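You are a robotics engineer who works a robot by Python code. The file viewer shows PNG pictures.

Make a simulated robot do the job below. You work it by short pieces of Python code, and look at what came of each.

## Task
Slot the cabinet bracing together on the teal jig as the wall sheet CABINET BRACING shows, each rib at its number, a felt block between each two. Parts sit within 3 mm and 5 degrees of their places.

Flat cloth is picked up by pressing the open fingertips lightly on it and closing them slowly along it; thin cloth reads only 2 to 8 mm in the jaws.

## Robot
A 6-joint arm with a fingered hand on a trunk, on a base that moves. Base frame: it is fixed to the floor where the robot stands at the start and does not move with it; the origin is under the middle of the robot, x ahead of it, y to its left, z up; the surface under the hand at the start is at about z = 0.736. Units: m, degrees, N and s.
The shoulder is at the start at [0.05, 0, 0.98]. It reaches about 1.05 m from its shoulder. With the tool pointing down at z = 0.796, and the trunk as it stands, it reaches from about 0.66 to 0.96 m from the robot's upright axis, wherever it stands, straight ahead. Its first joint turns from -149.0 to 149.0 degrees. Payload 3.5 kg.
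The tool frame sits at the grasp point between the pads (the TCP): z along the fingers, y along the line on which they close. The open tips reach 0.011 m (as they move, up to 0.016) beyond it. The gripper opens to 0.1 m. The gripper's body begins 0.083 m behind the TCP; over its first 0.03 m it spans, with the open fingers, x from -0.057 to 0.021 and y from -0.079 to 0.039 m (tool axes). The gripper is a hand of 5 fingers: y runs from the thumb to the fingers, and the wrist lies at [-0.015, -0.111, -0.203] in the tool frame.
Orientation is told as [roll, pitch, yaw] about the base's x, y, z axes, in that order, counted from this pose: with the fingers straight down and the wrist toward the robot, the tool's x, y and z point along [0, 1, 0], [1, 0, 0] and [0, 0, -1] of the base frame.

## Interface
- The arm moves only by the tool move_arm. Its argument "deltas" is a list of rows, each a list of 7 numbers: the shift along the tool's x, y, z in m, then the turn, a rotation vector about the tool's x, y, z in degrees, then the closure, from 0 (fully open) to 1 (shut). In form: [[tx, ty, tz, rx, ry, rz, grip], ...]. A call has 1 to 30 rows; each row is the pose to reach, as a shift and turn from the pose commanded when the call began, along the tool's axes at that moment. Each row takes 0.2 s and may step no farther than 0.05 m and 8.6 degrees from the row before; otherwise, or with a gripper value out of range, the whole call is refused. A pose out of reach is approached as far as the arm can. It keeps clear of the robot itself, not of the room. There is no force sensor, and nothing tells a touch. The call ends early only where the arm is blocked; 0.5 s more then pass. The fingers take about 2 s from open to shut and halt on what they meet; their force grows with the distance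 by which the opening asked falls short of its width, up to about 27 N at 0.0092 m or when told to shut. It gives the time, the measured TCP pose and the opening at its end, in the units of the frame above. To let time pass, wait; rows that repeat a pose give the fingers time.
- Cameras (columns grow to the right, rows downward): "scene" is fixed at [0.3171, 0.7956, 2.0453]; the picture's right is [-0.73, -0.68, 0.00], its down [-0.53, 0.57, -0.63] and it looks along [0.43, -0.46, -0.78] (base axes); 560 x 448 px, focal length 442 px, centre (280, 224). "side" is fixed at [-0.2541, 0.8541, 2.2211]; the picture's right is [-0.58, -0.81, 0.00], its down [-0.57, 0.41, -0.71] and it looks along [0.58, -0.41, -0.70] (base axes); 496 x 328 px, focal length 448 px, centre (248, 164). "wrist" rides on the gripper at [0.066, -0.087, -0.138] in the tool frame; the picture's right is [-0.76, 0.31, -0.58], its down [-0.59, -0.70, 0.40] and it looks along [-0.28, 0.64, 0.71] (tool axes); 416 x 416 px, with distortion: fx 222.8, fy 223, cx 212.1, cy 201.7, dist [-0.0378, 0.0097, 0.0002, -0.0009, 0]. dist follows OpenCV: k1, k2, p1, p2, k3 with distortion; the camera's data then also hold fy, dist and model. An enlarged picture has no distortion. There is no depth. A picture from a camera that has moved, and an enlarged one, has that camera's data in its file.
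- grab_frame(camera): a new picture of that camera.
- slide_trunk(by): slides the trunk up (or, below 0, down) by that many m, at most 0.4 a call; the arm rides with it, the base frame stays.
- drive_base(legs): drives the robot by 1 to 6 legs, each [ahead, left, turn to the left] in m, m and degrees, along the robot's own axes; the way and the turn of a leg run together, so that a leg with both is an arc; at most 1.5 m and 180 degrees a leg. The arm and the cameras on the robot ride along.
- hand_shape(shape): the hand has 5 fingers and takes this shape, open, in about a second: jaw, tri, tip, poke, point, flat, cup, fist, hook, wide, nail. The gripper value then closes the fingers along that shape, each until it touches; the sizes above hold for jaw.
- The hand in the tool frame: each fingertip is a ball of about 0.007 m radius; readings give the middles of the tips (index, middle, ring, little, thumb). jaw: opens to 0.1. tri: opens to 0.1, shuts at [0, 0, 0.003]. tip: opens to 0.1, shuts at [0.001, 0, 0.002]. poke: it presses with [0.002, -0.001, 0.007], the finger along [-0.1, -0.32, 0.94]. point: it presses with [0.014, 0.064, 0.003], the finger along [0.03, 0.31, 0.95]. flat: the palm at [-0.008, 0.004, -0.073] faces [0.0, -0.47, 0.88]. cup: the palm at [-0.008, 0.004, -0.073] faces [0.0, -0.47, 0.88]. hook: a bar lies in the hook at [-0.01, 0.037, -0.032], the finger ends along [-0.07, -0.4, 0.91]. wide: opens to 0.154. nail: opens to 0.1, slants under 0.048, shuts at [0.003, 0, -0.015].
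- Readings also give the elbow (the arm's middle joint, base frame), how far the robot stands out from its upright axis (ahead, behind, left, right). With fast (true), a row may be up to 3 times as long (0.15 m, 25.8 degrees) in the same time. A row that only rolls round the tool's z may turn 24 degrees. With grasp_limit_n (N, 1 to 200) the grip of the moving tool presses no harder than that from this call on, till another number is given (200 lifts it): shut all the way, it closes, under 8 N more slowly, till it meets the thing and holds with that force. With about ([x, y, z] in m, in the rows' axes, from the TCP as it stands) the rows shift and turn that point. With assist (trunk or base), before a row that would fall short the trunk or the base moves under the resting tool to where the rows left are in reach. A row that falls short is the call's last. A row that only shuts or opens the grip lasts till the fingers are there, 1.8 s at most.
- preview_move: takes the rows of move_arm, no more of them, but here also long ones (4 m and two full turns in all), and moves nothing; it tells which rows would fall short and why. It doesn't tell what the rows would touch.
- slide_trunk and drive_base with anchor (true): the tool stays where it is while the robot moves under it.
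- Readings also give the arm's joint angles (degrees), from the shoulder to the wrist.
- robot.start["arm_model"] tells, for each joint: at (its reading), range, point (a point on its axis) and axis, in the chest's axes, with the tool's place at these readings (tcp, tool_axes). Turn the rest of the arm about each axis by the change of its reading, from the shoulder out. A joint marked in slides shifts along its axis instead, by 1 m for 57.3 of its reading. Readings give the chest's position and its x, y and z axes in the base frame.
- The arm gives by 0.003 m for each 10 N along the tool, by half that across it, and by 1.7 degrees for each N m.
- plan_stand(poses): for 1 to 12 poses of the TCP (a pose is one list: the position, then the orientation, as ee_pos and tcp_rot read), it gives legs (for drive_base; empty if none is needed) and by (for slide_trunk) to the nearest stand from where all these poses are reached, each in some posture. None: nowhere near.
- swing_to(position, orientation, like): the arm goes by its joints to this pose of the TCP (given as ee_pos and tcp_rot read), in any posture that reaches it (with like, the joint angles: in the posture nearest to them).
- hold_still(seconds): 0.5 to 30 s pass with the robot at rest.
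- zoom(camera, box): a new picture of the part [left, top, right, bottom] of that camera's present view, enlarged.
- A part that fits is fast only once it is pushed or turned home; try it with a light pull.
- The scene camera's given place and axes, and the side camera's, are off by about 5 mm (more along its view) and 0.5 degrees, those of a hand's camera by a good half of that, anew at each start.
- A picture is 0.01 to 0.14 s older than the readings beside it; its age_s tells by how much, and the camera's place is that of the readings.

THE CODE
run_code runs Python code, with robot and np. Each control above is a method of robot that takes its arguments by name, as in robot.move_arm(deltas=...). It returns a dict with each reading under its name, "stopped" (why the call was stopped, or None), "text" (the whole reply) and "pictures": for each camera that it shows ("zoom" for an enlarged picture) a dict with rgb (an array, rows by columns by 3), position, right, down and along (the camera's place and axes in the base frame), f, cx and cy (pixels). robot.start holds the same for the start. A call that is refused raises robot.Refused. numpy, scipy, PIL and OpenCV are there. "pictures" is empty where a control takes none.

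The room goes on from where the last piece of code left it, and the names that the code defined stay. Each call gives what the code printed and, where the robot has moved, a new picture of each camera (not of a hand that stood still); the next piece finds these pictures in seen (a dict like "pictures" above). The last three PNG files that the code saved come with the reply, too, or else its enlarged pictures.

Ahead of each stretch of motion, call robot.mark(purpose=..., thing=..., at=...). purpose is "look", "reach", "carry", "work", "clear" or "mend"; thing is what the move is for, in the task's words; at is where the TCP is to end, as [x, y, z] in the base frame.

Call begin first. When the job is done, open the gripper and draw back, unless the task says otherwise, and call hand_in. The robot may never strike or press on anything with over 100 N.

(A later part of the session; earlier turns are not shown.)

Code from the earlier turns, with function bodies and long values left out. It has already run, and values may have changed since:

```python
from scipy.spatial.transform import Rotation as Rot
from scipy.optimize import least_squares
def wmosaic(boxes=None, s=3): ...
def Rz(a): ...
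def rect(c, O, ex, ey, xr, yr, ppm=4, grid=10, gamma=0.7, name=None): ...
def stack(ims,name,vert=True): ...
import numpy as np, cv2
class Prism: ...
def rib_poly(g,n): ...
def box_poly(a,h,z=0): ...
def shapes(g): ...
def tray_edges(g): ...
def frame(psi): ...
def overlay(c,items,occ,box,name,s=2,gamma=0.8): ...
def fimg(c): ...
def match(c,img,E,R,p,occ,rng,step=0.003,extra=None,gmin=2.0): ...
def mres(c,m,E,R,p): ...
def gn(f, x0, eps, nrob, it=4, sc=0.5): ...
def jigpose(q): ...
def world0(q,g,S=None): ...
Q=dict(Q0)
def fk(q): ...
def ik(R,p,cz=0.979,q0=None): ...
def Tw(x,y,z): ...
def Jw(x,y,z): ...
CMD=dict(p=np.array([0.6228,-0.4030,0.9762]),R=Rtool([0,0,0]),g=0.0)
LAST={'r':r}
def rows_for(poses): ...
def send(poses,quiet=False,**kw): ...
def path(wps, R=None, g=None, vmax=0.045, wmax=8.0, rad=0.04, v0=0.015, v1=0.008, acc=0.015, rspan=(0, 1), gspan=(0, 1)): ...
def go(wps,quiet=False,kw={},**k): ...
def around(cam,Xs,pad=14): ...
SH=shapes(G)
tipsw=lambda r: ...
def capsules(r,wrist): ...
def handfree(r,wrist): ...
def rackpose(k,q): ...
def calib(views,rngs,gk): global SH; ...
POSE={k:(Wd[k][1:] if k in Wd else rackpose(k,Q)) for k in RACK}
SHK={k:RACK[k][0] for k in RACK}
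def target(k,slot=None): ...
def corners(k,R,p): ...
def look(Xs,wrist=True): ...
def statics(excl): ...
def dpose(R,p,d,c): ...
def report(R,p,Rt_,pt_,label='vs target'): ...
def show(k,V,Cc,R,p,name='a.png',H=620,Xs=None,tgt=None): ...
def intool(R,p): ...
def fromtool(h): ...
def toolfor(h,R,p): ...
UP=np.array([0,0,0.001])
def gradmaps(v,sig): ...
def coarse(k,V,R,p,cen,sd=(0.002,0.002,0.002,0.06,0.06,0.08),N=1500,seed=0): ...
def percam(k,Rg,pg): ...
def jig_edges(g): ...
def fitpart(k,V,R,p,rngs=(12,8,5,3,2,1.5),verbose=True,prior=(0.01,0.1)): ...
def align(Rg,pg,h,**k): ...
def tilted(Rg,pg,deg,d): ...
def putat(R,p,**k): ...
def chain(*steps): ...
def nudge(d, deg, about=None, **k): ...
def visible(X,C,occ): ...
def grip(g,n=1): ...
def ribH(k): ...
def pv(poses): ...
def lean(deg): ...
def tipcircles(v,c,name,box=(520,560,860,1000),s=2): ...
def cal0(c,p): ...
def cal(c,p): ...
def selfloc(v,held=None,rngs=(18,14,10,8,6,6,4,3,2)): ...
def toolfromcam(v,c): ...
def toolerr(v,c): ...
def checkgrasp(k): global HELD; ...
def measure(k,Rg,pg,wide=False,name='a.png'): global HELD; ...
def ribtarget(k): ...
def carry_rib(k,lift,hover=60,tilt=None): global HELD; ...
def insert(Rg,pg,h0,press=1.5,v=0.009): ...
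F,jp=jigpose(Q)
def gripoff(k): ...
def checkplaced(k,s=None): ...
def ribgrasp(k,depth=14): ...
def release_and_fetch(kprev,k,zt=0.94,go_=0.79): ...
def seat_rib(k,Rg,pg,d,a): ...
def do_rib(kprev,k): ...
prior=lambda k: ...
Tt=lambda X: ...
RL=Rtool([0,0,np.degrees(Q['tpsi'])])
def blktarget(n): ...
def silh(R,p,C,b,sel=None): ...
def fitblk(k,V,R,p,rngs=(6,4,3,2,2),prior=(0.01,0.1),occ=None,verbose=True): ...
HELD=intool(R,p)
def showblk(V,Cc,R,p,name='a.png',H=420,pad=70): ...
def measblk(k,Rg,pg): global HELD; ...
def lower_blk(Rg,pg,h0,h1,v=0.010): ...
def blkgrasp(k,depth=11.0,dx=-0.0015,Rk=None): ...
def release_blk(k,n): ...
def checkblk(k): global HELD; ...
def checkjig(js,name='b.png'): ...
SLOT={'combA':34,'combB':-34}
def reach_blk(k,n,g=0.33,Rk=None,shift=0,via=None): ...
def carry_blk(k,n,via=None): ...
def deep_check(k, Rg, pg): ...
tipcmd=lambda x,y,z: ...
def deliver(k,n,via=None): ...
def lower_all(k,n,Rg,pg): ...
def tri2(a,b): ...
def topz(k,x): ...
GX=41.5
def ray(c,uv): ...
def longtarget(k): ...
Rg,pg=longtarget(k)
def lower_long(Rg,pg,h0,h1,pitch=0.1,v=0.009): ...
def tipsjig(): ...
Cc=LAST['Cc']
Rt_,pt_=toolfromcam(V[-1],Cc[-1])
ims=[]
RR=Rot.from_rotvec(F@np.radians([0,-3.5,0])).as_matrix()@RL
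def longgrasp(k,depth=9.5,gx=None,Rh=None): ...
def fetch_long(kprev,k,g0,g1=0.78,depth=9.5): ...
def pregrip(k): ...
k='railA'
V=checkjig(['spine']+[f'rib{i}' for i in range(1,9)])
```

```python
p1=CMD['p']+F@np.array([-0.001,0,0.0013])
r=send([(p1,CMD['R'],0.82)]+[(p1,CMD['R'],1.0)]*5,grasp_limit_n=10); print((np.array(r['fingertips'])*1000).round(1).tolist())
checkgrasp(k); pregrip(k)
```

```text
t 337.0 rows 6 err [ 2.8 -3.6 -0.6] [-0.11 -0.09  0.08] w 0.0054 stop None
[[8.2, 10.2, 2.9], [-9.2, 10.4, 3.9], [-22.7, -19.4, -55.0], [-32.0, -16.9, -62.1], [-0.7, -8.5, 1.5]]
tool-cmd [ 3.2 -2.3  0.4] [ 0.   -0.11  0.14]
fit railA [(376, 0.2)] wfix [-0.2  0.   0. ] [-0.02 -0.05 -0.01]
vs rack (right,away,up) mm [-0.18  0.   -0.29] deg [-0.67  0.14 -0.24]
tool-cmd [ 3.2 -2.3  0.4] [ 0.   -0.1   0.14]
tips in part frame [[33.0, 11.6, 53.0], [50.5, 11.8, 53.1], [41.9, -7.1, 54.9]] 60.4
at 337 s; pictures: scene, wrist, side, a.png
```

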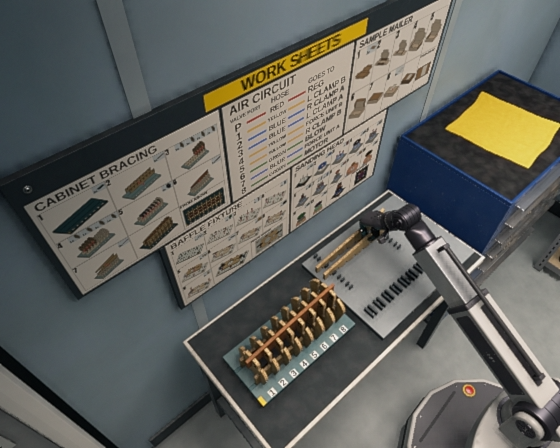

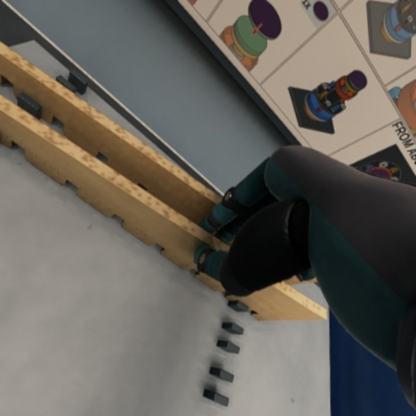

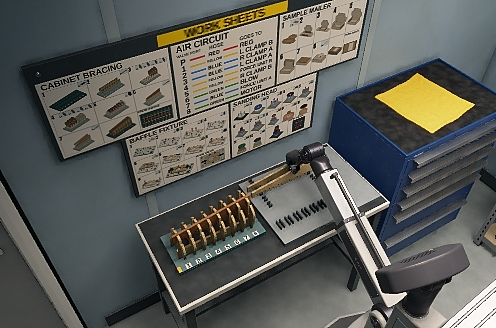

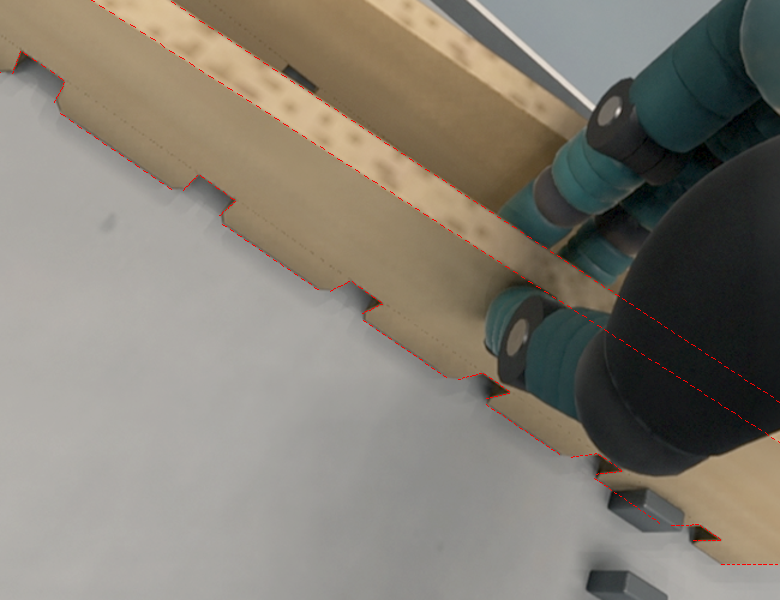

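```python
Rg,pg=longtarget(k); Rt_,pt_=toolfor(HELD,Rg,pg)
robot.mark(purpose='carry',thing='top rail',at=[float(v) for v in pt_])
p0=CMD['p'].copy(); p1=p0+UP*168+F@np.array([-0.03,-0.03,0])
pp=path([p0+UP*110,p1],rad=[0.05],v0=0.003,v1=0.007,acc=0.005,vmax=0.033); t=pv(pp); print(t,len(pp))
if t.startswith('every'):
    send(pp); d,a=measure(k,Rg,pg,wide=True)
    def gripdepth(k):
        Rt_,pt_=toolfromcam(LAST['V'][-1],LAST['Cc'][-1]); T=[LAST['R'].T@(pt_+Rt_@np.array(t)-LAST['p'])*1000 for t in np.array(LAST['r']['fingertips'])[[0,1,4]]]
        print('tips x, depth',[(round(t[0],1),round(topz(k,t[0])-t[2],1)) for t in T])
    gripdepth(k)
```

```text
every row is in reach 12
t 339.8 rows 12 err [ 1.8 -1.1  0.9] [-0.01 -0.1   0.08] w 0.0053 stop None
fit railA [(375, 0.24), (392, 0.15), (411, 0.38)] wfix [-0.1 -0.1  0.2] [0.02 0.   0.01]
vs target (right,away,up) mm [372.47  93.52 107.03] deg [-1.18 -3.96 -5.21]
tips [[8.2, 10.2, 2.9], [-8.5, 8.7, 3.8], [1.1, -9.9, 2.4]] tool-cmd [ 2.9 -1.8  0.7] [-0.   -0.08  0.11]
tips x, depth [(np.float64(32.5), np.float64(5.3)), (np.float64(49.2), np.float64(8.8)), (np.float64(41.4), np.float64(6.7))]
at 340 s; pictures: scene, wrist, side, a.png
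```

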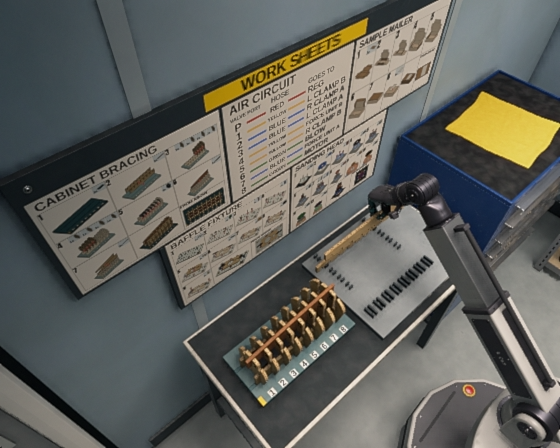

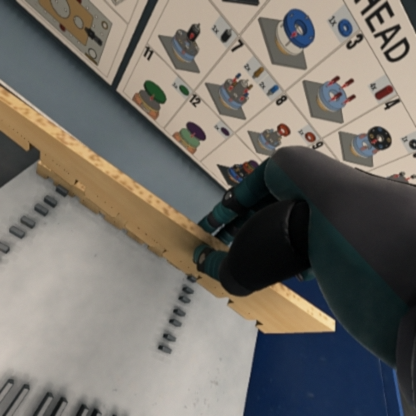

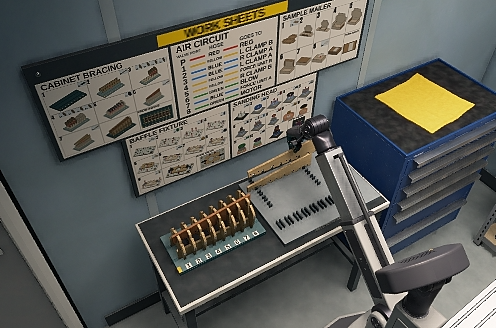

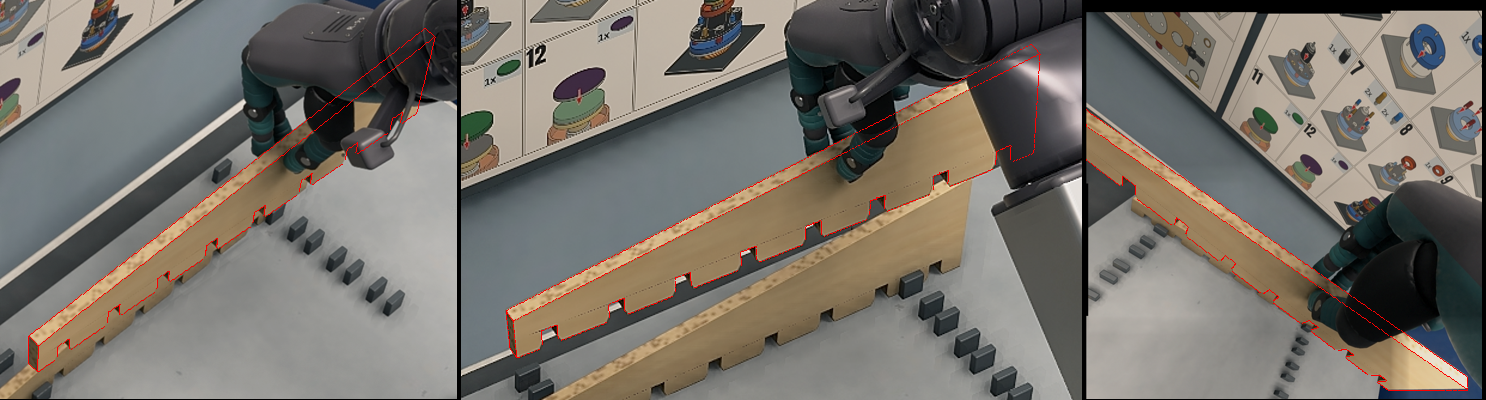

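```python
Rt_,pt_=toolfor(HELD,*tilted(Rg,pg,[0,1.0,0],[-1.5,0,91]))
pp=path([pt_+UP*17+F@np.array([0.11,0.006,0]),pt_],R=Rt_,rad=[0.08],v0=0.006,v1=0.005,acc=0.007,vmax=0.040,rspan=(0.0,0.3)); t=pv(pp); print(t,len(pp))
if t.startswith('every'):
    send(pp); d,a=measure(k,Rg,pg,wide=True); gripdepth(k)
```

```text
every row is in reach 15
t 343.9 rows 15 err [ 1.7 -1.5  1.5] [-0.1  -0.15 -0.26] w 0.0058 stop None
fit railA [(363, 0.18), (373, 0.12), (391, 0.3)] wfix [-0.1 -0.   0. ] [ 0.01 -0.02  0.  ]
vs target (right,away,up) mm [-0.12  1.61 89.58] deg [ 0.23 -0.74  0.76]
tips [[8.2, 10.2, 2.9], [-8.3, 8.7, 2.9], [0.1, -9.9, 3.2]] tool-cmd [ 4.6 -1.1  1. ] [-0.15 -0.07 -0.18]
tips x, depth [(np.float64(32.3), np.float64(4.6)), (np.float64(48.9), np.float64(7.6)), (np.float64(41.8), np.float64(7.1))]
at 344 s; pictures: scene, wrist, side, a.png
```

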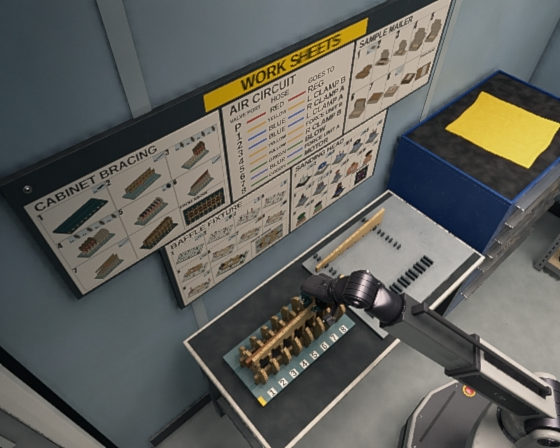

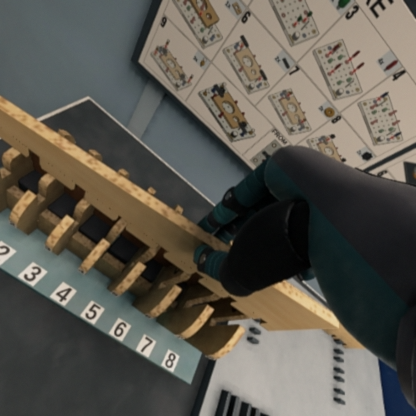

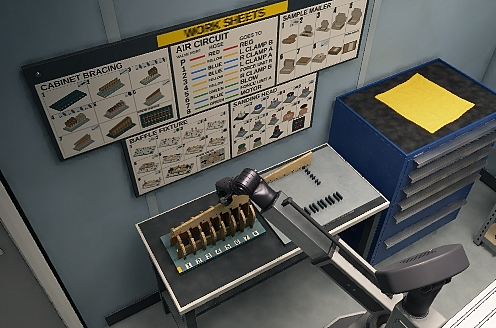

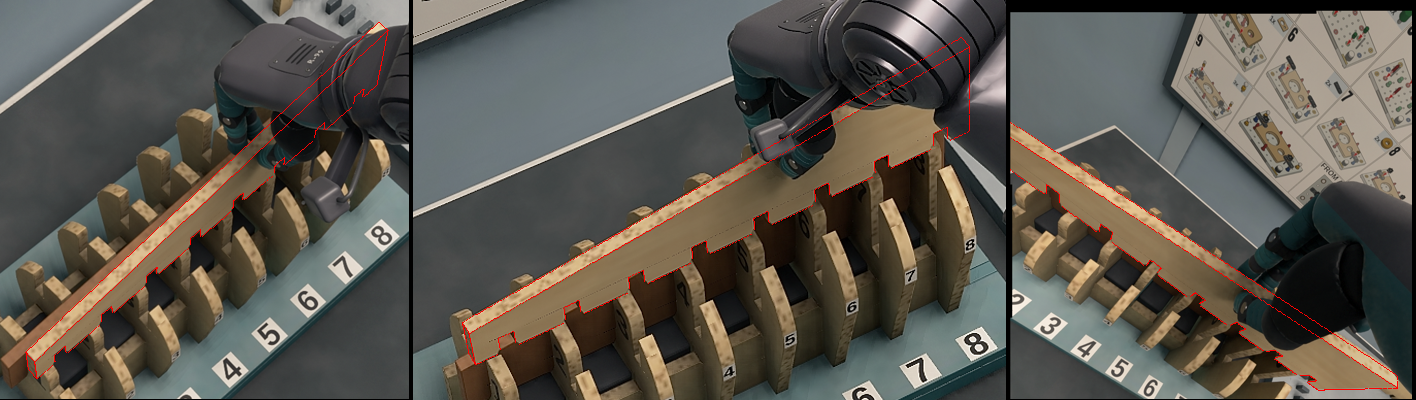

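```python
send(putat(*tilted(Rg,pg,[0,0.5,0],[0,0,79]),wmax=1.0,v0=0.004,v1=0.003)); d,a=measure(k,Rg,pg); gripdepth(k)
```

```text
t 344.8 rows 3 err [ 3.6 -1.1  1.8] [0.15 0.01 0.04] w 0.0058 stop None
fit railA [(358, 0.14), (384, 0.14), (400, 0.31)] wfix [-0.  -0.1  0.1] [ 0.02 -0.    0.01]
vs target (right,away,up) mm [ 0.27 -0.31 78.65] deg [-0.07  0.37  0.18]
tips [[8.2, 10.2, 2.9], [-8.3, 8.7, 2.9], [0.1, -9.9, 3.2]] tool-cmd [ 4.4 -1.4  0.8] [ 0.06 -0.05  0.07]
tips x, depth [(np.float64(32.4), np.float64(4.5)), (np.float64(48.9), np.float64(7.6)), (np.float64(41.9), np.float64(7.0))]
at 345 s; pictures: scene, wrist, side, a.png
```

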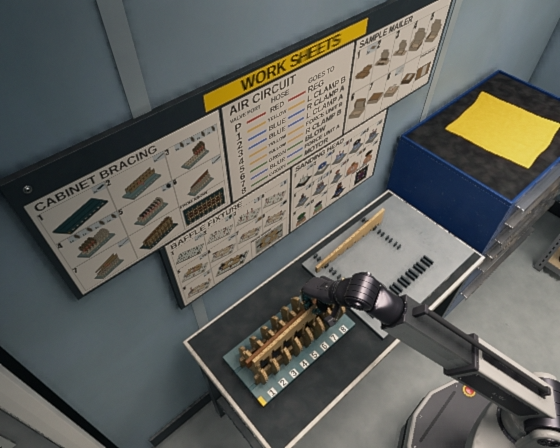

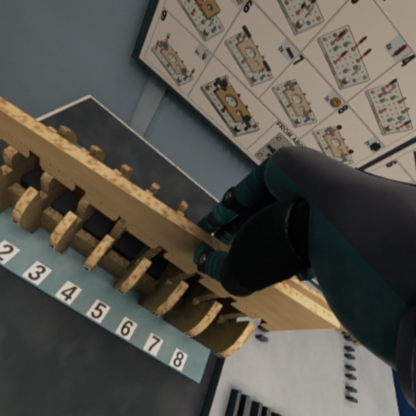

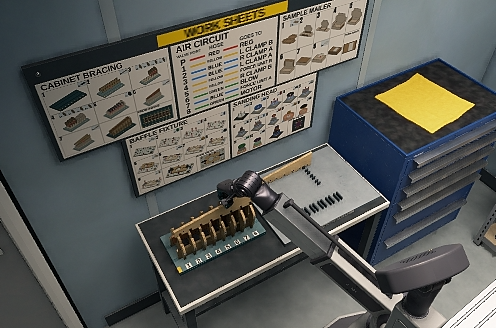

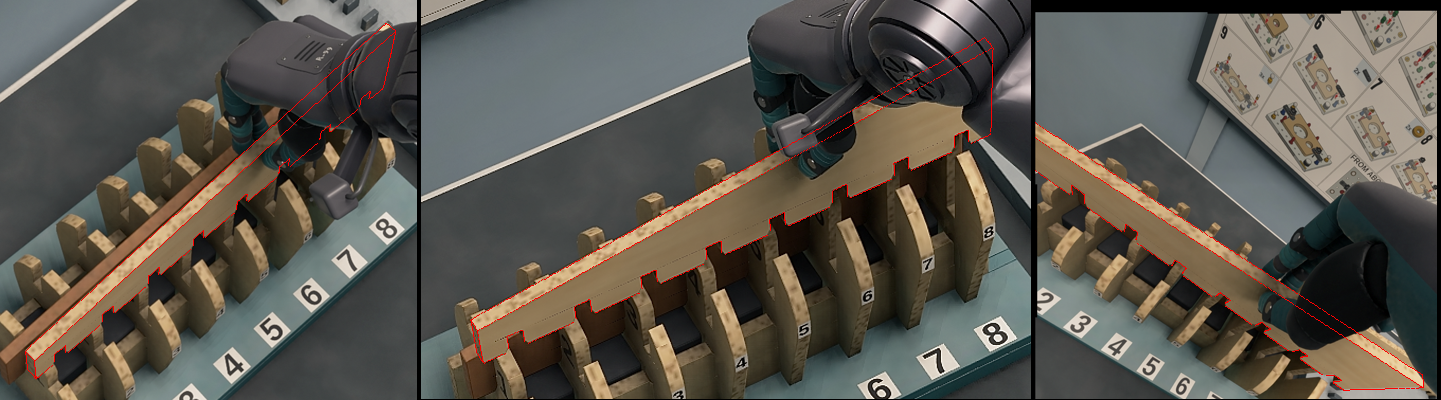

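```python
send(lower_long(Rg,pg,75,20,pitch=0.45)); d,a=measure(k,Rg,pg); T=tipsjig(); gripdepth(k)
```

```text
t 346.9 rows 9 err [ 3.1 -2.   1.3] [0.07 0.09 0.22] w 0.0051 stop None
fit railA [(324, 0.16), (330, 0.14), (298, 0.35)] wfix [ 0.1 -0.1  0.1] [0.03 0.01 0.01]
vs target (right,away,up) mm [ 0.4   0.16 20.14] deg [-0.51  0.2  -0.17]
tips [[8.6, 11.1, 3.0], [-8.3, 8.7, 2.9], [1.2, -9.2, 3.0]] tool-cmd [ 4.9 -2.   1. ] [0.04 0.05 0.24]
tips in jig [[33.2, -23.0, 132.8], [50.2, -24.1, 132.1], [69.6, -52.1, 188.5], [79.0, -49.0, 195.2], [42.1, -42.6, 132.0]]
tips x, depth [(np.float64(32.2), np.float64(4.5)), (np.float64(49.2), np.float64(7.7)), (np.float64(41.2), np.float64(6.8))]
at 347 s; pictures: scene, wrist, side, a.png
```

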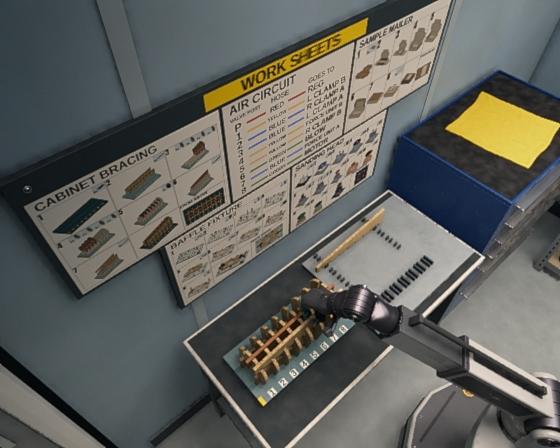

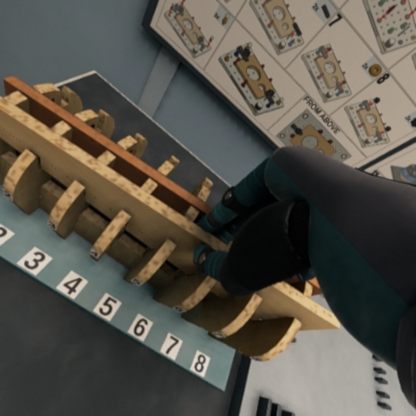

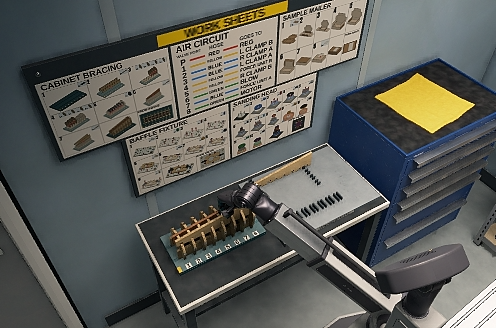

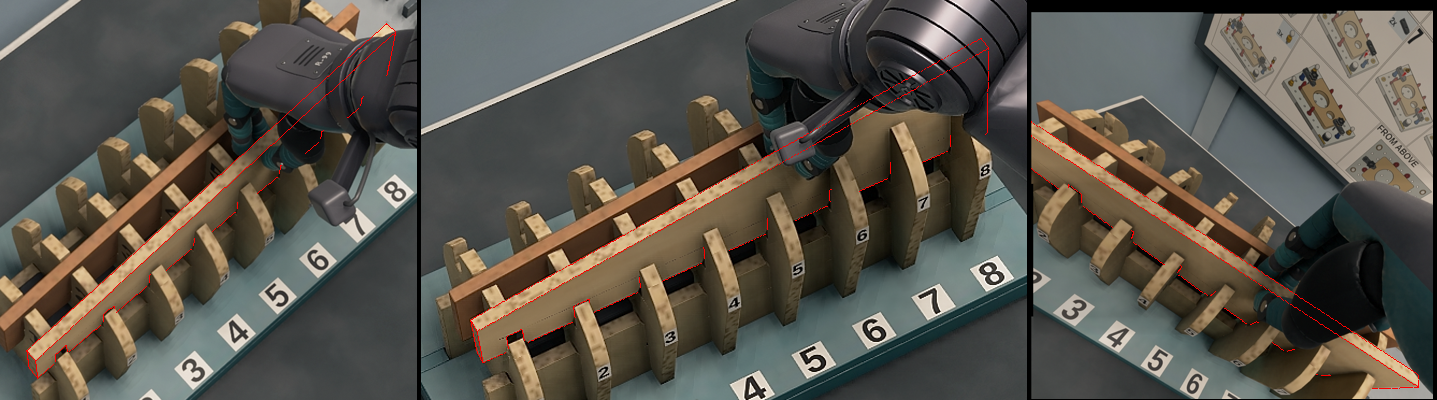

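```python
send(lower_long(Rg,pg,17,0.5,pitch=0.15,v=0.005)); d,a=measure(k,Rg,pg); T=tipsjig(); gripdepth(k)
```

```text
t 348.2 rows 5 err [ 2.9 -2.3  2.7] [ 0.05 -0.1   0.04] w 0.0052 stop None
fit railA [(290, 0.16), (295, 0.13), (259, 0.31)] wfix [ 0.1 -0.2  0.1] [0.04 0.02 0.  ]
vs target (right,away,up) mm [0.4  0.02 0.7 ] deg [ 0.33 -0.01 -0.07]
tips [[8.6, 11.1, 3.0], [-8.3, 8.7, 2.9], [0.5, -8.5, 2.3]] tool-cmd [ 4.2 -2.   1.3] [-0.04 -0.08  0.1 ]
tips in jig [[32.8, -24.2, 113.6], [49.9, -25.2, 112.8], [69.1, -53.9, 169.0], [78.6, -50.9, 175.8], [42.5, -43.1, 113.2]]
tips x, depth [(np.float64(32.1), np.float64(4.6)), (np.float64(49.1), np.float64(7.8)), (np.float64(41.7), np.float64(6.2))]
at 348 s; pictures: scene, wrist, side, a.png
```

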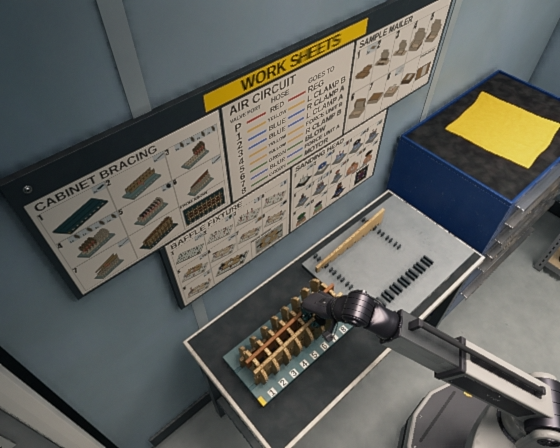

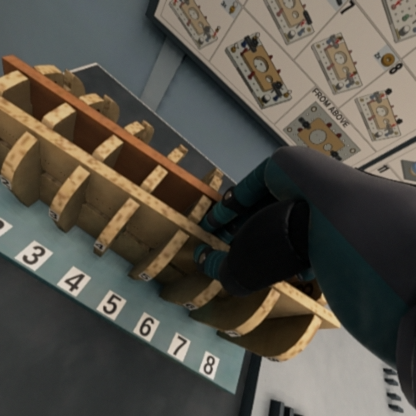

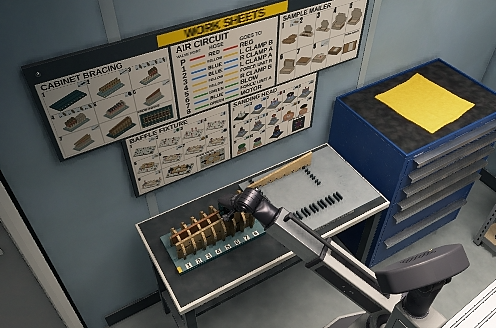

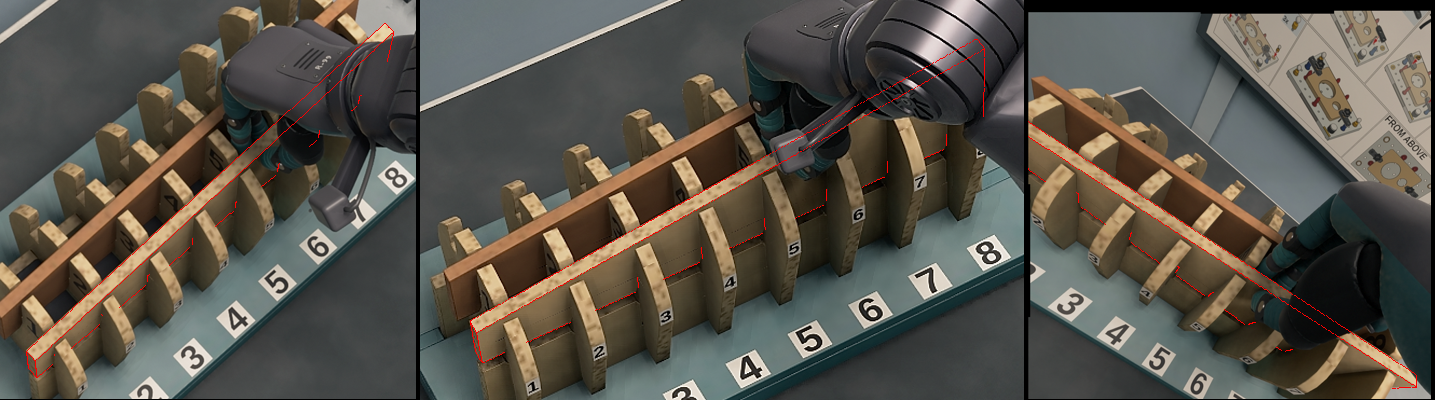

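```python
robot.mark(purpose='work',thing='top rail',at=[float(v) for v in CMD['p']-UP*1.5])
send(nudge([-0.2,0,-1.5],[0,0,0])); POSE[k]=(LAST['R'],LAST['p']-UP*0.4)
GX=41.0
k='railB'; fetch_long('top rail',k,0.87,depth=8.5); pregrip(k)
V=checkjig(['railA','spine']+[f'rib{i}' for i in range(1,9)])
```

```text
t 348.6 rows 2 err [ 2.8 -2.4  3.7] [-0.05 -0.3   0.04] w 0.0057 stop None
t 354.5 rows 18 err [ 2.9 -3.8  1.3] [ 0.09 -0.11 -0.12] w 0.0222 stop None
numpy/_core/fromnumeric.py:3860: RuntimeWarning: Mean of empty slice.
  return _methods._mean(a, axis=axis, dtype=dtype,
numpy/_core/_methods.py:144: RuntimeWarning: invalid value encountered in scalar divide
  ret = ret.dtype.type(ret / rcount)
tool-cmd [ 2.5 -3.4  0.8] [ 0.24 -0.18 -0.06]
tips in part frame [[34.1, 18.8, 51.3], [51.0, 19.3, 54.1], [42.9, -18.1, 53.1]] 60.4
railA (right,away,up) mm [0.26 0.94 1.08] deg [ 0.45 -0.1   0.08]
spine (right,away,up) mm [0.07 1.18 1.21] deg [ 0.13 -0.12 -0.01]
rib1 (right,away,up) mm [-0.05  0.47  1.24] deg [ 0.04  0.01 -0.04]
rib2 (right,away,up) mm [0.2  0.75 0.82] deg [ 0.07 -0.03  0.03]
rib3 (right,away,up) mm [0.69 0.81 0.73] deg [ 0.04 -0.25  0.04]
rib4 (right,away,up) mm [0.29 0.97 0.61] deg [ 0.08 -0.04  0.01]
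rib5 (right,away,up) mm [0.32 1.02 0.59] deg [ 0.04 -0.06 -0.04]
rib6 (right,away,up) mm [0.2  0.97 0.69] deg [0.02 0.22 0.02]
rib7 (right,away,up) mm [0.43 1.   0.73] deg [ 0.01 -0.06 -0.01]
rib8 (right,away,up) mm [0.51 0.92 1.21] deg [ 0.05 -0.09 -0.02]
at 354 s; pictures: scene, wrist, side, b.png
```

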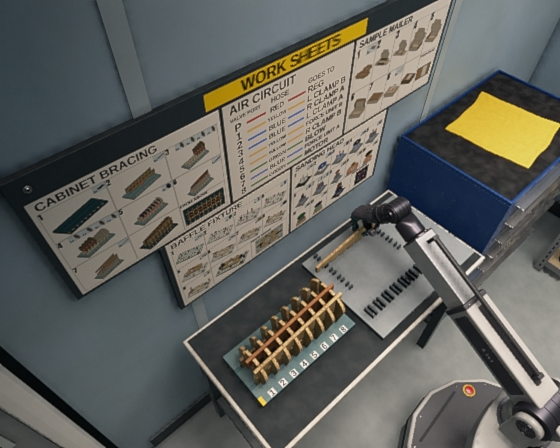

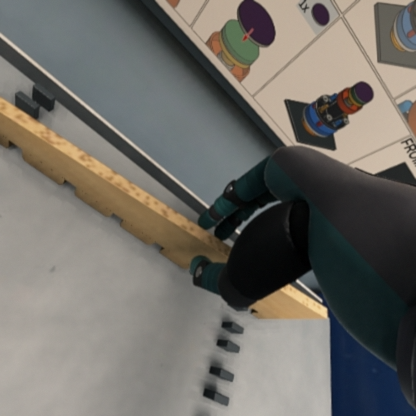

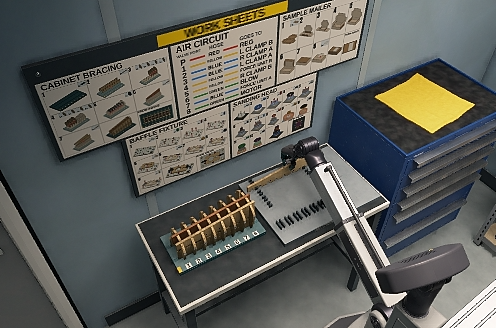

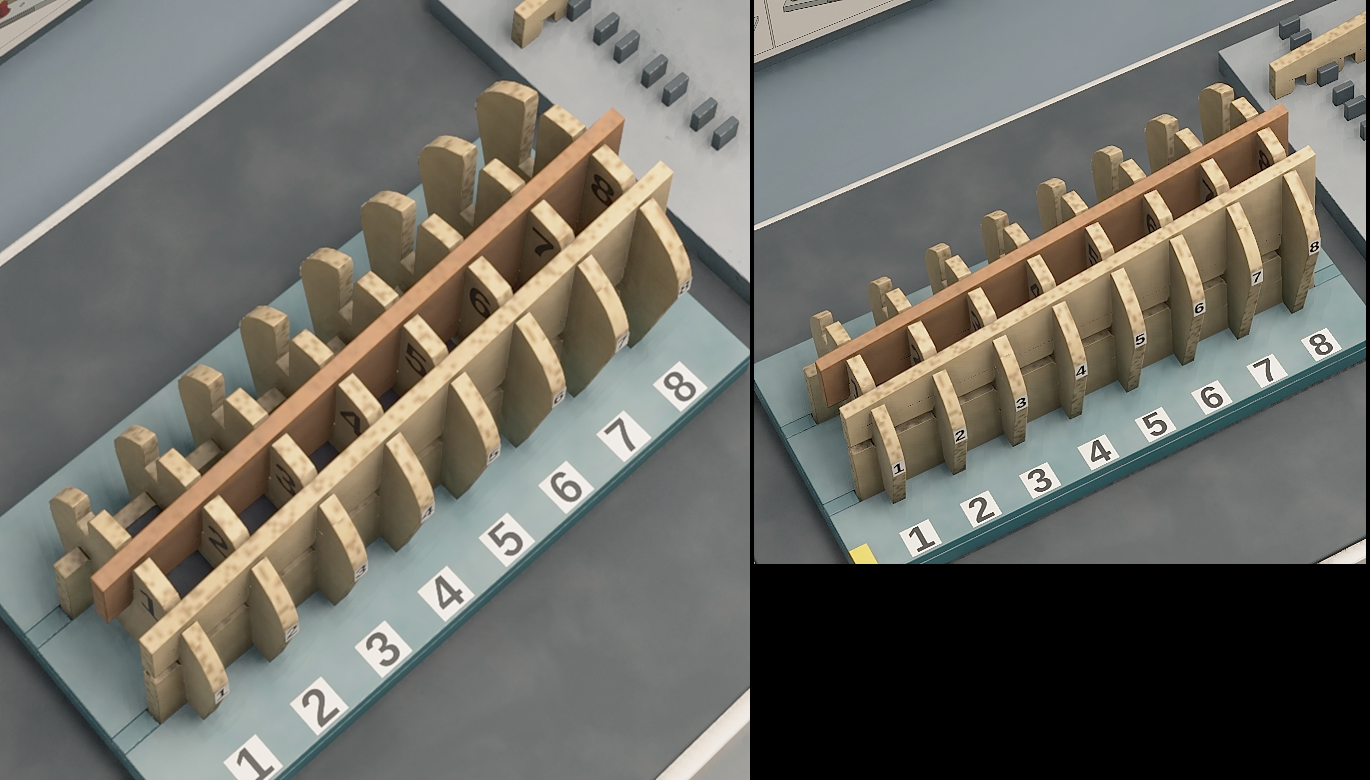

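```python
import warnings; warnings.simplefilter('ignore')
checkgrasp(k); gripdepth(k)
# jig outline against the fixed cameras
St=statics([]); print(list(St))
V=look(np.vstack([Jw(x,y,0) for x in (-195,195) for y in (-100,100)]),wrist=False)
occ=[(SH[SHK[j]],)+tuple(POSE[j]) for j in POSE]
for v in V:
    c=cal(v,Q); m=match(c,fimg(v),*St['jig'],occ,4,step=0.004)
    f=lambda x:mres(c,m,St['jig'][0],St['jig'][1]@Rz(np.radians(x[2])),St['jig'][2]+F@np.r_[x[:2],0]*1e-3)
    s=least_squares(f,np.zeros(3),loss='soft_l1',f_scale=0.4,diff_step=None,x_scale=1.0); print(v['cam'],'jig shift',s.x.round(2),len(m['I']))
```

```text
tool-cmd [ 2.5 -3.4  0.8] [ 0.24 -0.18 -0.06]
fit railB [(342, 0.19)] wfix [-0. -0.  0.] [-0.  0. -0.]
vs rack (right,away,up) mm [ 0.23 -0.51  0.28] deg [0.01 0.13 0.03]
tips x, depth [(np.float64(33.7), np.float64(8.3)), (np.float64(50.6), np.float64(7.8)), (np.float64(42.5), np.float64(7.7))]
['combA', 'combB', 'railA', 'railB', 'spine', 'rib2', 'rib5', 'rib7', 'rib3', 'rib8', 'rib1', 'rib6', 'rib4', 'jig']
scene jig shift [ 0.05 -0.02 -0.02] 369
side jig shift [-0.12 -0.01  0.03] 376
at 354 s; pictures: a.png
```

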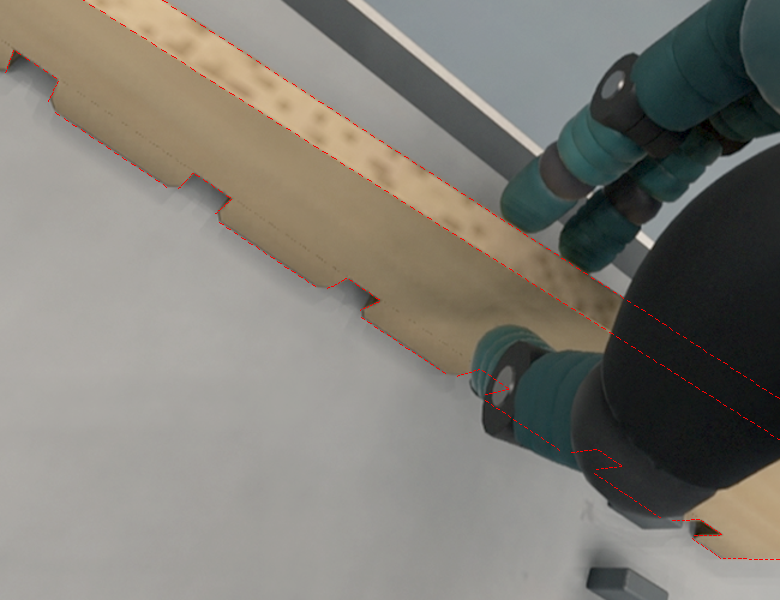

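```python
p1=CMD['p']+F@np.array([-0.0006,0,-0.0008])
r=send([(p1,CMD['R'],0.82)]+[(p1,CMD['R'],1.0)]*5,grasp_limit_n=10); print((np.array(r['fingertips'])*1000).round(1).tolist())
checkgrasp(k); gripdepth(k)
for j in ('combA','combB'): POSE[j]=(POSE[j][0],POSE[j][1]+F@np.array([0,0.0005,0]))
```

```text
t 357.1 rows 6 err [ 2.5 -2.8 -0.3] [ 0.09 -0.11 -0.02] w 0.008 stop None
[[8.1, 9.7, 2.4], [-9.2, 8.5, 3.9], [-22.7, -19.1, -52.5], [-31.9, -18.5, -61.9], [-0.1, -10.2, 2.8]]
tool-cmd [ 3. -3.  1.] [ 0.18 -0.08 -0.03]
fit railB [(373, 0.19)] wfix [-0. -0.  0.] [-0.  0.  0.]
vs rack (right,away,up) mm [ 0.51 -0.41  0.8 ] deg [-0.19  0.1  -0.28]
tips x, depth [(np.float64(33.0), np.float64(6.9)), (np.float64(50.4), np.float64(9.9)), (np.float64(41.3), np.float64(8.1))]
at 357 s; pictures: scene, wrist, side, a.png
```

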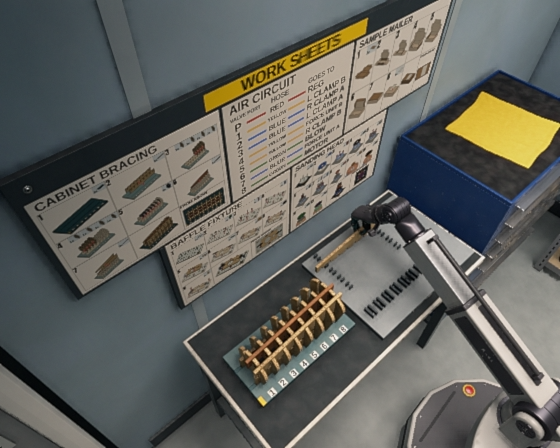

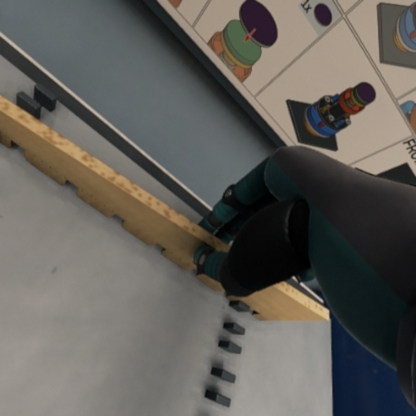

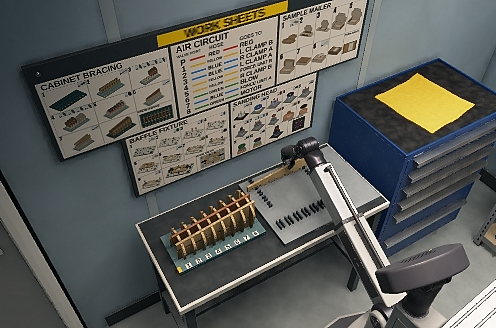

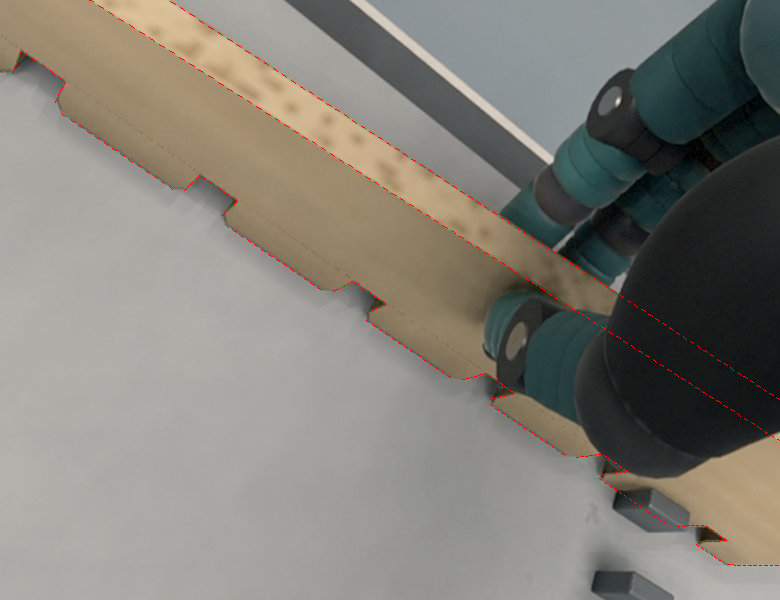

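```python
def longtarget(k):
    R_,p_=target(k,SLOT[k]); return R_,p_+F@np.array([0.0003,0.0009,0.0011])
Rg,pg=longtarget(k); Rt_,pt_=toolfor(HELD,Rg,pg)
robot.mark(purpose='carry',thing='top rail',at=[float(v) for v in pt_])
p0=CMD['p'].copy(); p1=p0+UP*168+F@np.array([-0.03,-0.03,0])
R1=Rot.from_rotvec(F@np.radians([0,3.5,0])).as_matrix()@CMD['R']; H0_=HELD
pp=path([p0+UP*110,p1],R=R1,rad=[0.05],v0=0.003,v1=0.007,acc=0.005,vmax=0.033,rspan=(0.15,0.9)); t=pv(pp); print(t,len(pp))
if t.startswith('every'):
    send(pp)
    # start the fit from the expected sag
    R,p=fromtool(HELD); D_=Rot.from_rotvec(F@np.radians([0,-3.5,0])).as_matrix(); HELD=intool(D_@R,CMD['p']+D_@(p-CMD['p']))
    d,a=measure(k,Rg,pg,wide=True); gripdepth(k)
```

```text
every row is in reach 12
t 359.8 rows 12 err [ 1.  -0.6  0.8] [-0.18  0.22 -0.02] w 0.0073 stop None
fit railB [(382, 0.17), (422, 0.21), (406, 0.22)] wfix [-1.3  0.3  1.3] [ 0.08  0.05 -0.03]
vs target (right,away,up) mm [368.37  62.34 109.77] deg [-1.55  1.23 -4.98]
tips [[7.2, 8.9, 3.4], [-9.1, 7.8, 4.0], [-0.1, -10.2, 2.8]] tool-cmd [ 3.3 -2.5 -0.2] [-0.25  0.21 -0.18]
tips x, depth [(np.float64(33.1), np.float64(7.6)), (np.float64(49.5), np.float64(10.2)), (np.float64(42.0), np.float64(8.6))]
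at 360 s; pictures: scene, wrist, side, a.png
```

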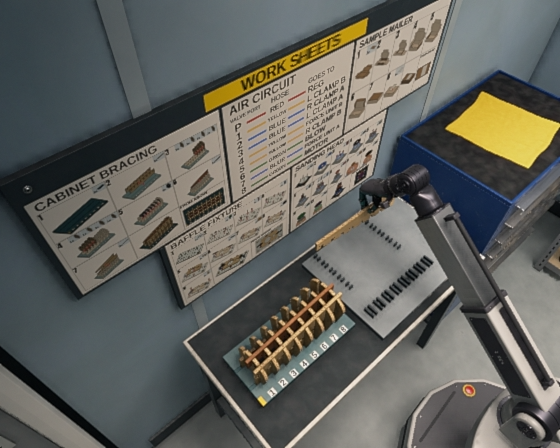

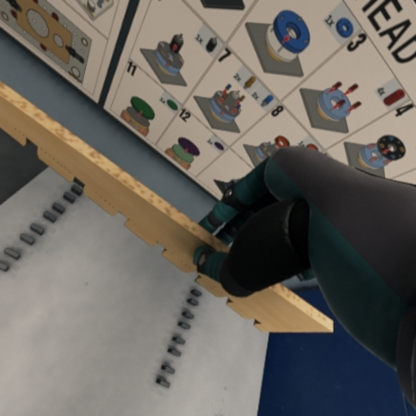

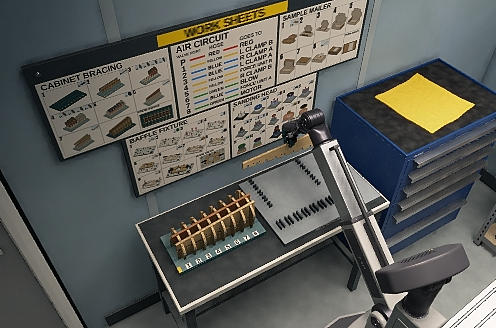

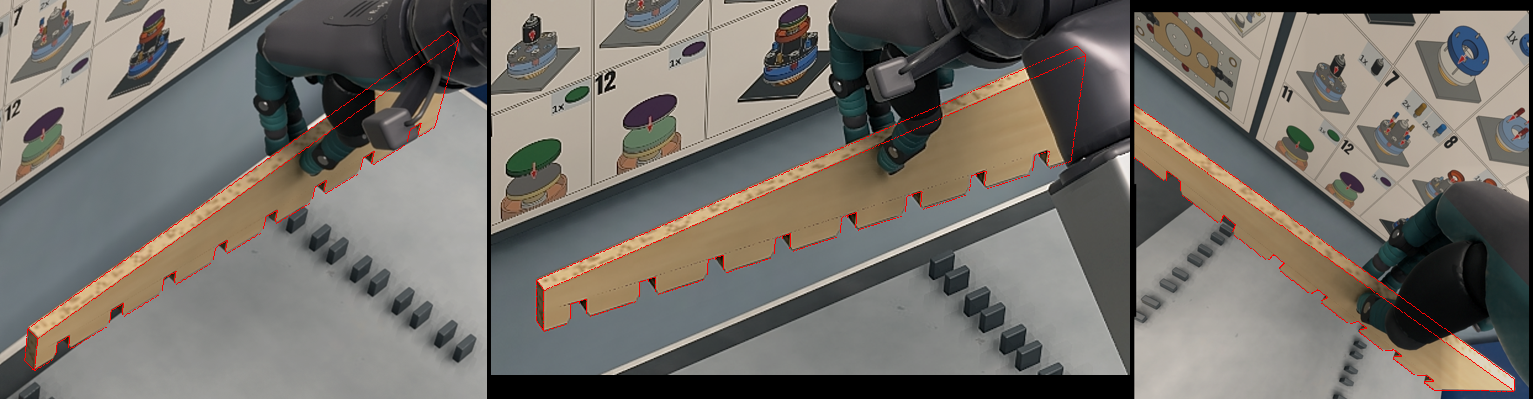

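```python
Rt_,pt_=toolfor(HELD,*tilted(Rg,pg,[0,1.3,-0.6],[-1.5,-1.2,92]))
pp=path([pt_+UP*16+F@np.array([0.11,0.008,0]),pt_],R=Rt_,rad=[0.08],v0=0.006,v1=0.005,acc=0.007,vmax=0.040,rspan=(0.0,0.4)); t=pv(pp); print(t,len(pp))
if t.startswith('every'):
    send(pp); d,a=measure(k,Rg,pg,wide=True); gripdepth(k)
```

```text
every row is in reach 15
t 364.0 rows 15 err [ 1.6 -2.3 -0.3] [ 0.   -0.1   0.01] w 0.007 stop None
fit railB [(355, 0.13), (364, 0.18), (397, 0.27)] wfix [-0.1 -0.1 -0. ] [ 0.01 -0.02  0.01]
vs target (right,away,up) mm [-0.22 -1.36 90.69] deg [0.53 0.53 0.04]
tips [[7.8, 8.0, 1.5], [-9.1, 7.8, 4.0], [-1.1, -11.0, 3.0]] tool-cmd [ 3.8 -2.4 -1. ] [ 0.04  0.03 -0.03]
tips x, depth [(np.float64(32.2), np.float64(5.7)), (np.float64(49.1), np.float64(10.5)), (np.float64(42.5), np.float64(8.9))]
at 364 s; pictures: scene, wrist, side, a.png
```

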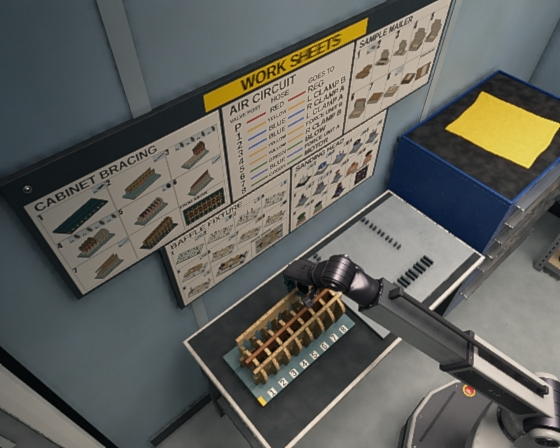

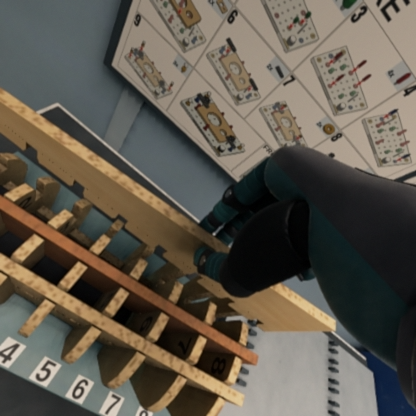

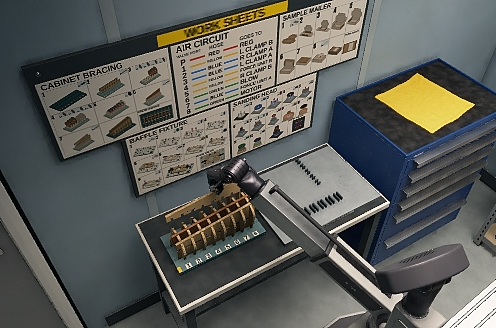

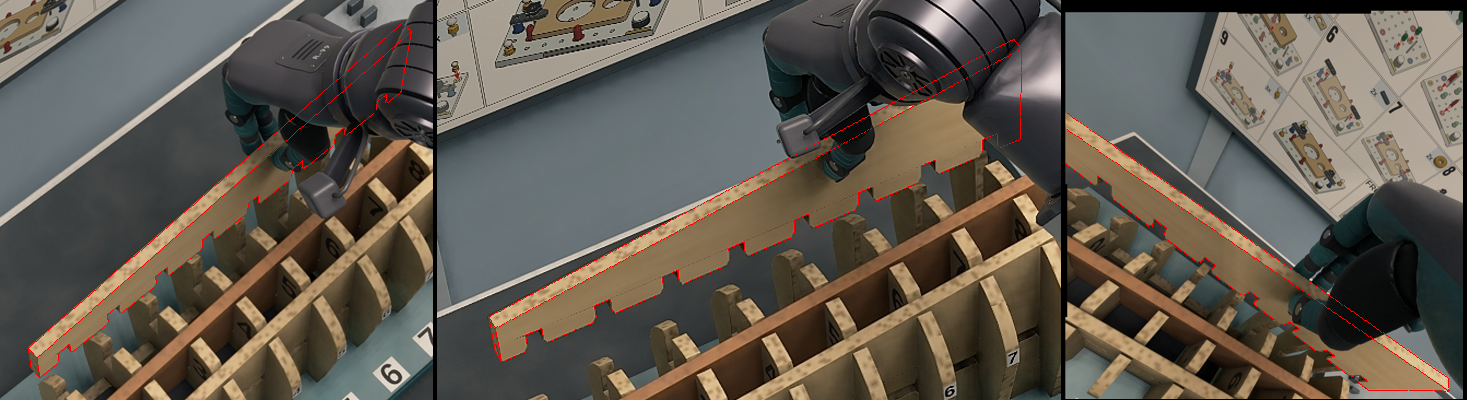

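```python
send(lower_long(Rg,pg,79,20,pitch=0.45)); d,a=measure(k,Rg,pg); T=tipsjig(); gripdepth(k)
```

```text
t 366.7 rows 12 err [ 2.1 -1.5 -0.1] [-0.06  0.16  0.05] w 0.007 stop None
fit railB [(306, 0.13), (254, 0.1), (272, 0.23)] wfix [-0.1 -0.   0. ] [ 0.01 -0.02  0.01]
vs target (right,away,up) mm [ 0.16  0.24 20.06] deg [-0.51  0.15 -0.02]
tips [[7.8, 8.0, 1.5], [-9.3, 6.4, 4.2], [-1.1, -11.0, 3.0]] tool-cmd [ 4.4 -2.4 -0.6] [-0.05  0.2  -0.01]
tips in jig [[32.9, 44.5, 132.1], [50.1, 44.2, 129.4], [66.0, 19.4, 187.5], [74.5, 22.1, 195.9], [43.2, 26.2, 130.3]]
tips x, depth [(np.float64(32.3), np.float64(5.5)), (np.float64(49.4), np.float64(10.6)), (np.float64(42.6), np.float64(8.9))]
at 367 s; pictures: scene, wrist, side, a.png
```

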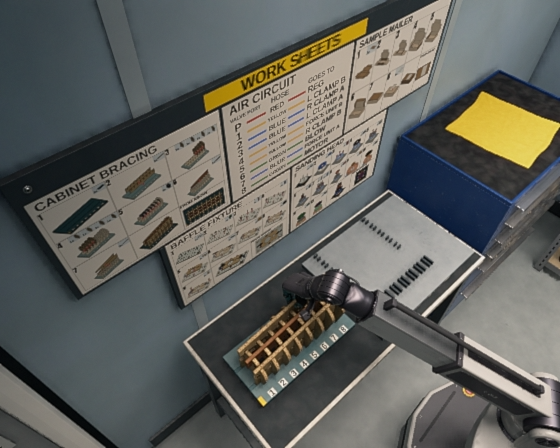

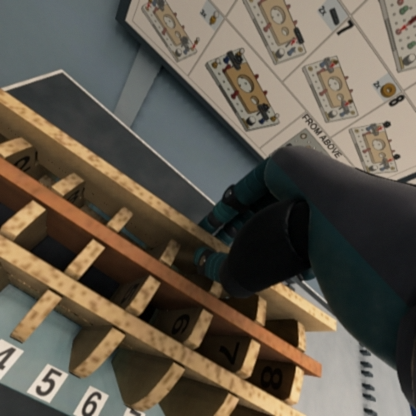

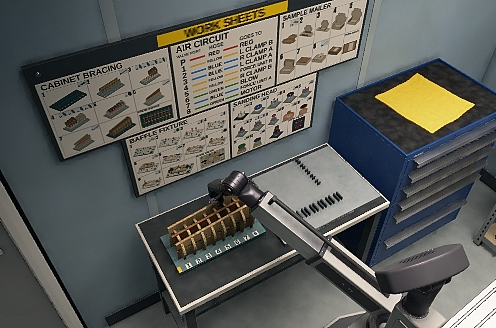

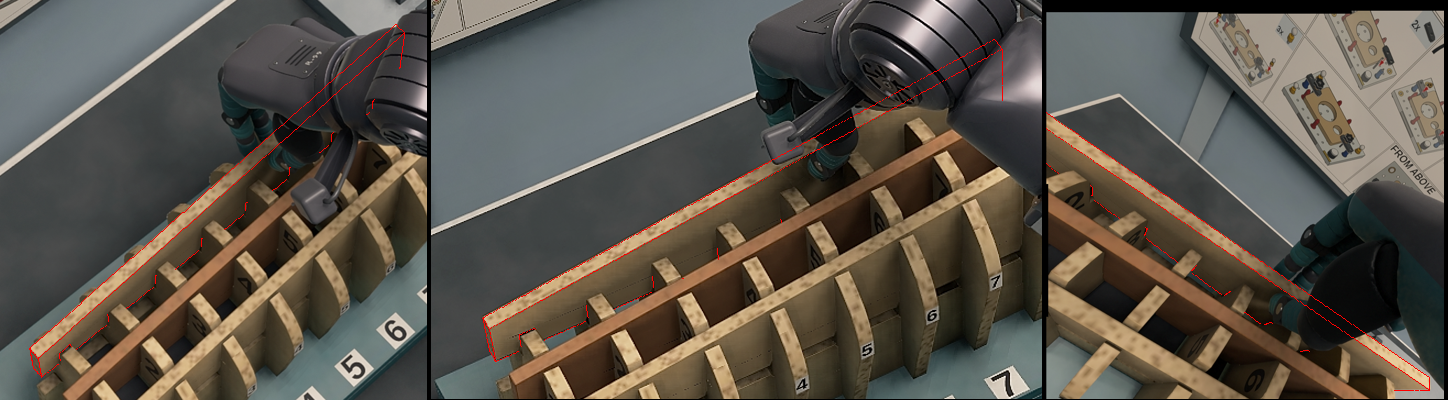

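```python
send(lower_long(Rg,pg,17,5,pitch=0.15,v=0.005)); d,a=measure(k,Rg,pg); T=tipsjig(); gripdepth(k)
```

```text
t 367.8 rows 4 err [ 4.  -1.5 -0. ] [-0.03 -0.13  0.03] w 0.007 stop None
fit railB [(287, 0.13), (213, 0.09), (228, 0.15)] wfix [-0.  0.  0.] [-0.   -0.01  0.  ]
vs target (right,away,up) mm [0.17 0.75 4.42] deg [0.54 0.   0.13]
tips [[7.8, 8.0, 1.5], [-9.3, 6.4, 4.2], [-1.1, -11.0, 3.0]] tool-cmd [ 4.7 -2.3 -1.1] [-0.12 -0.06 -0.01]
tips in jig [[32.7, 44.0, 116.6], [49.8, 43.8, 113.9], [65.7, 18.3, 171.7], [74.2, 20.9, 180.1], [43.0, 25.8, 114.6]]
tips x, depth [(np.float64(32.1), np.float64(5.5)), (np.float64(49.3), np.float64(10.7)), (np.float64(42.4), np.float64(8.8))]
at 368 s; pictures: scene, wrist, side, a.png
```

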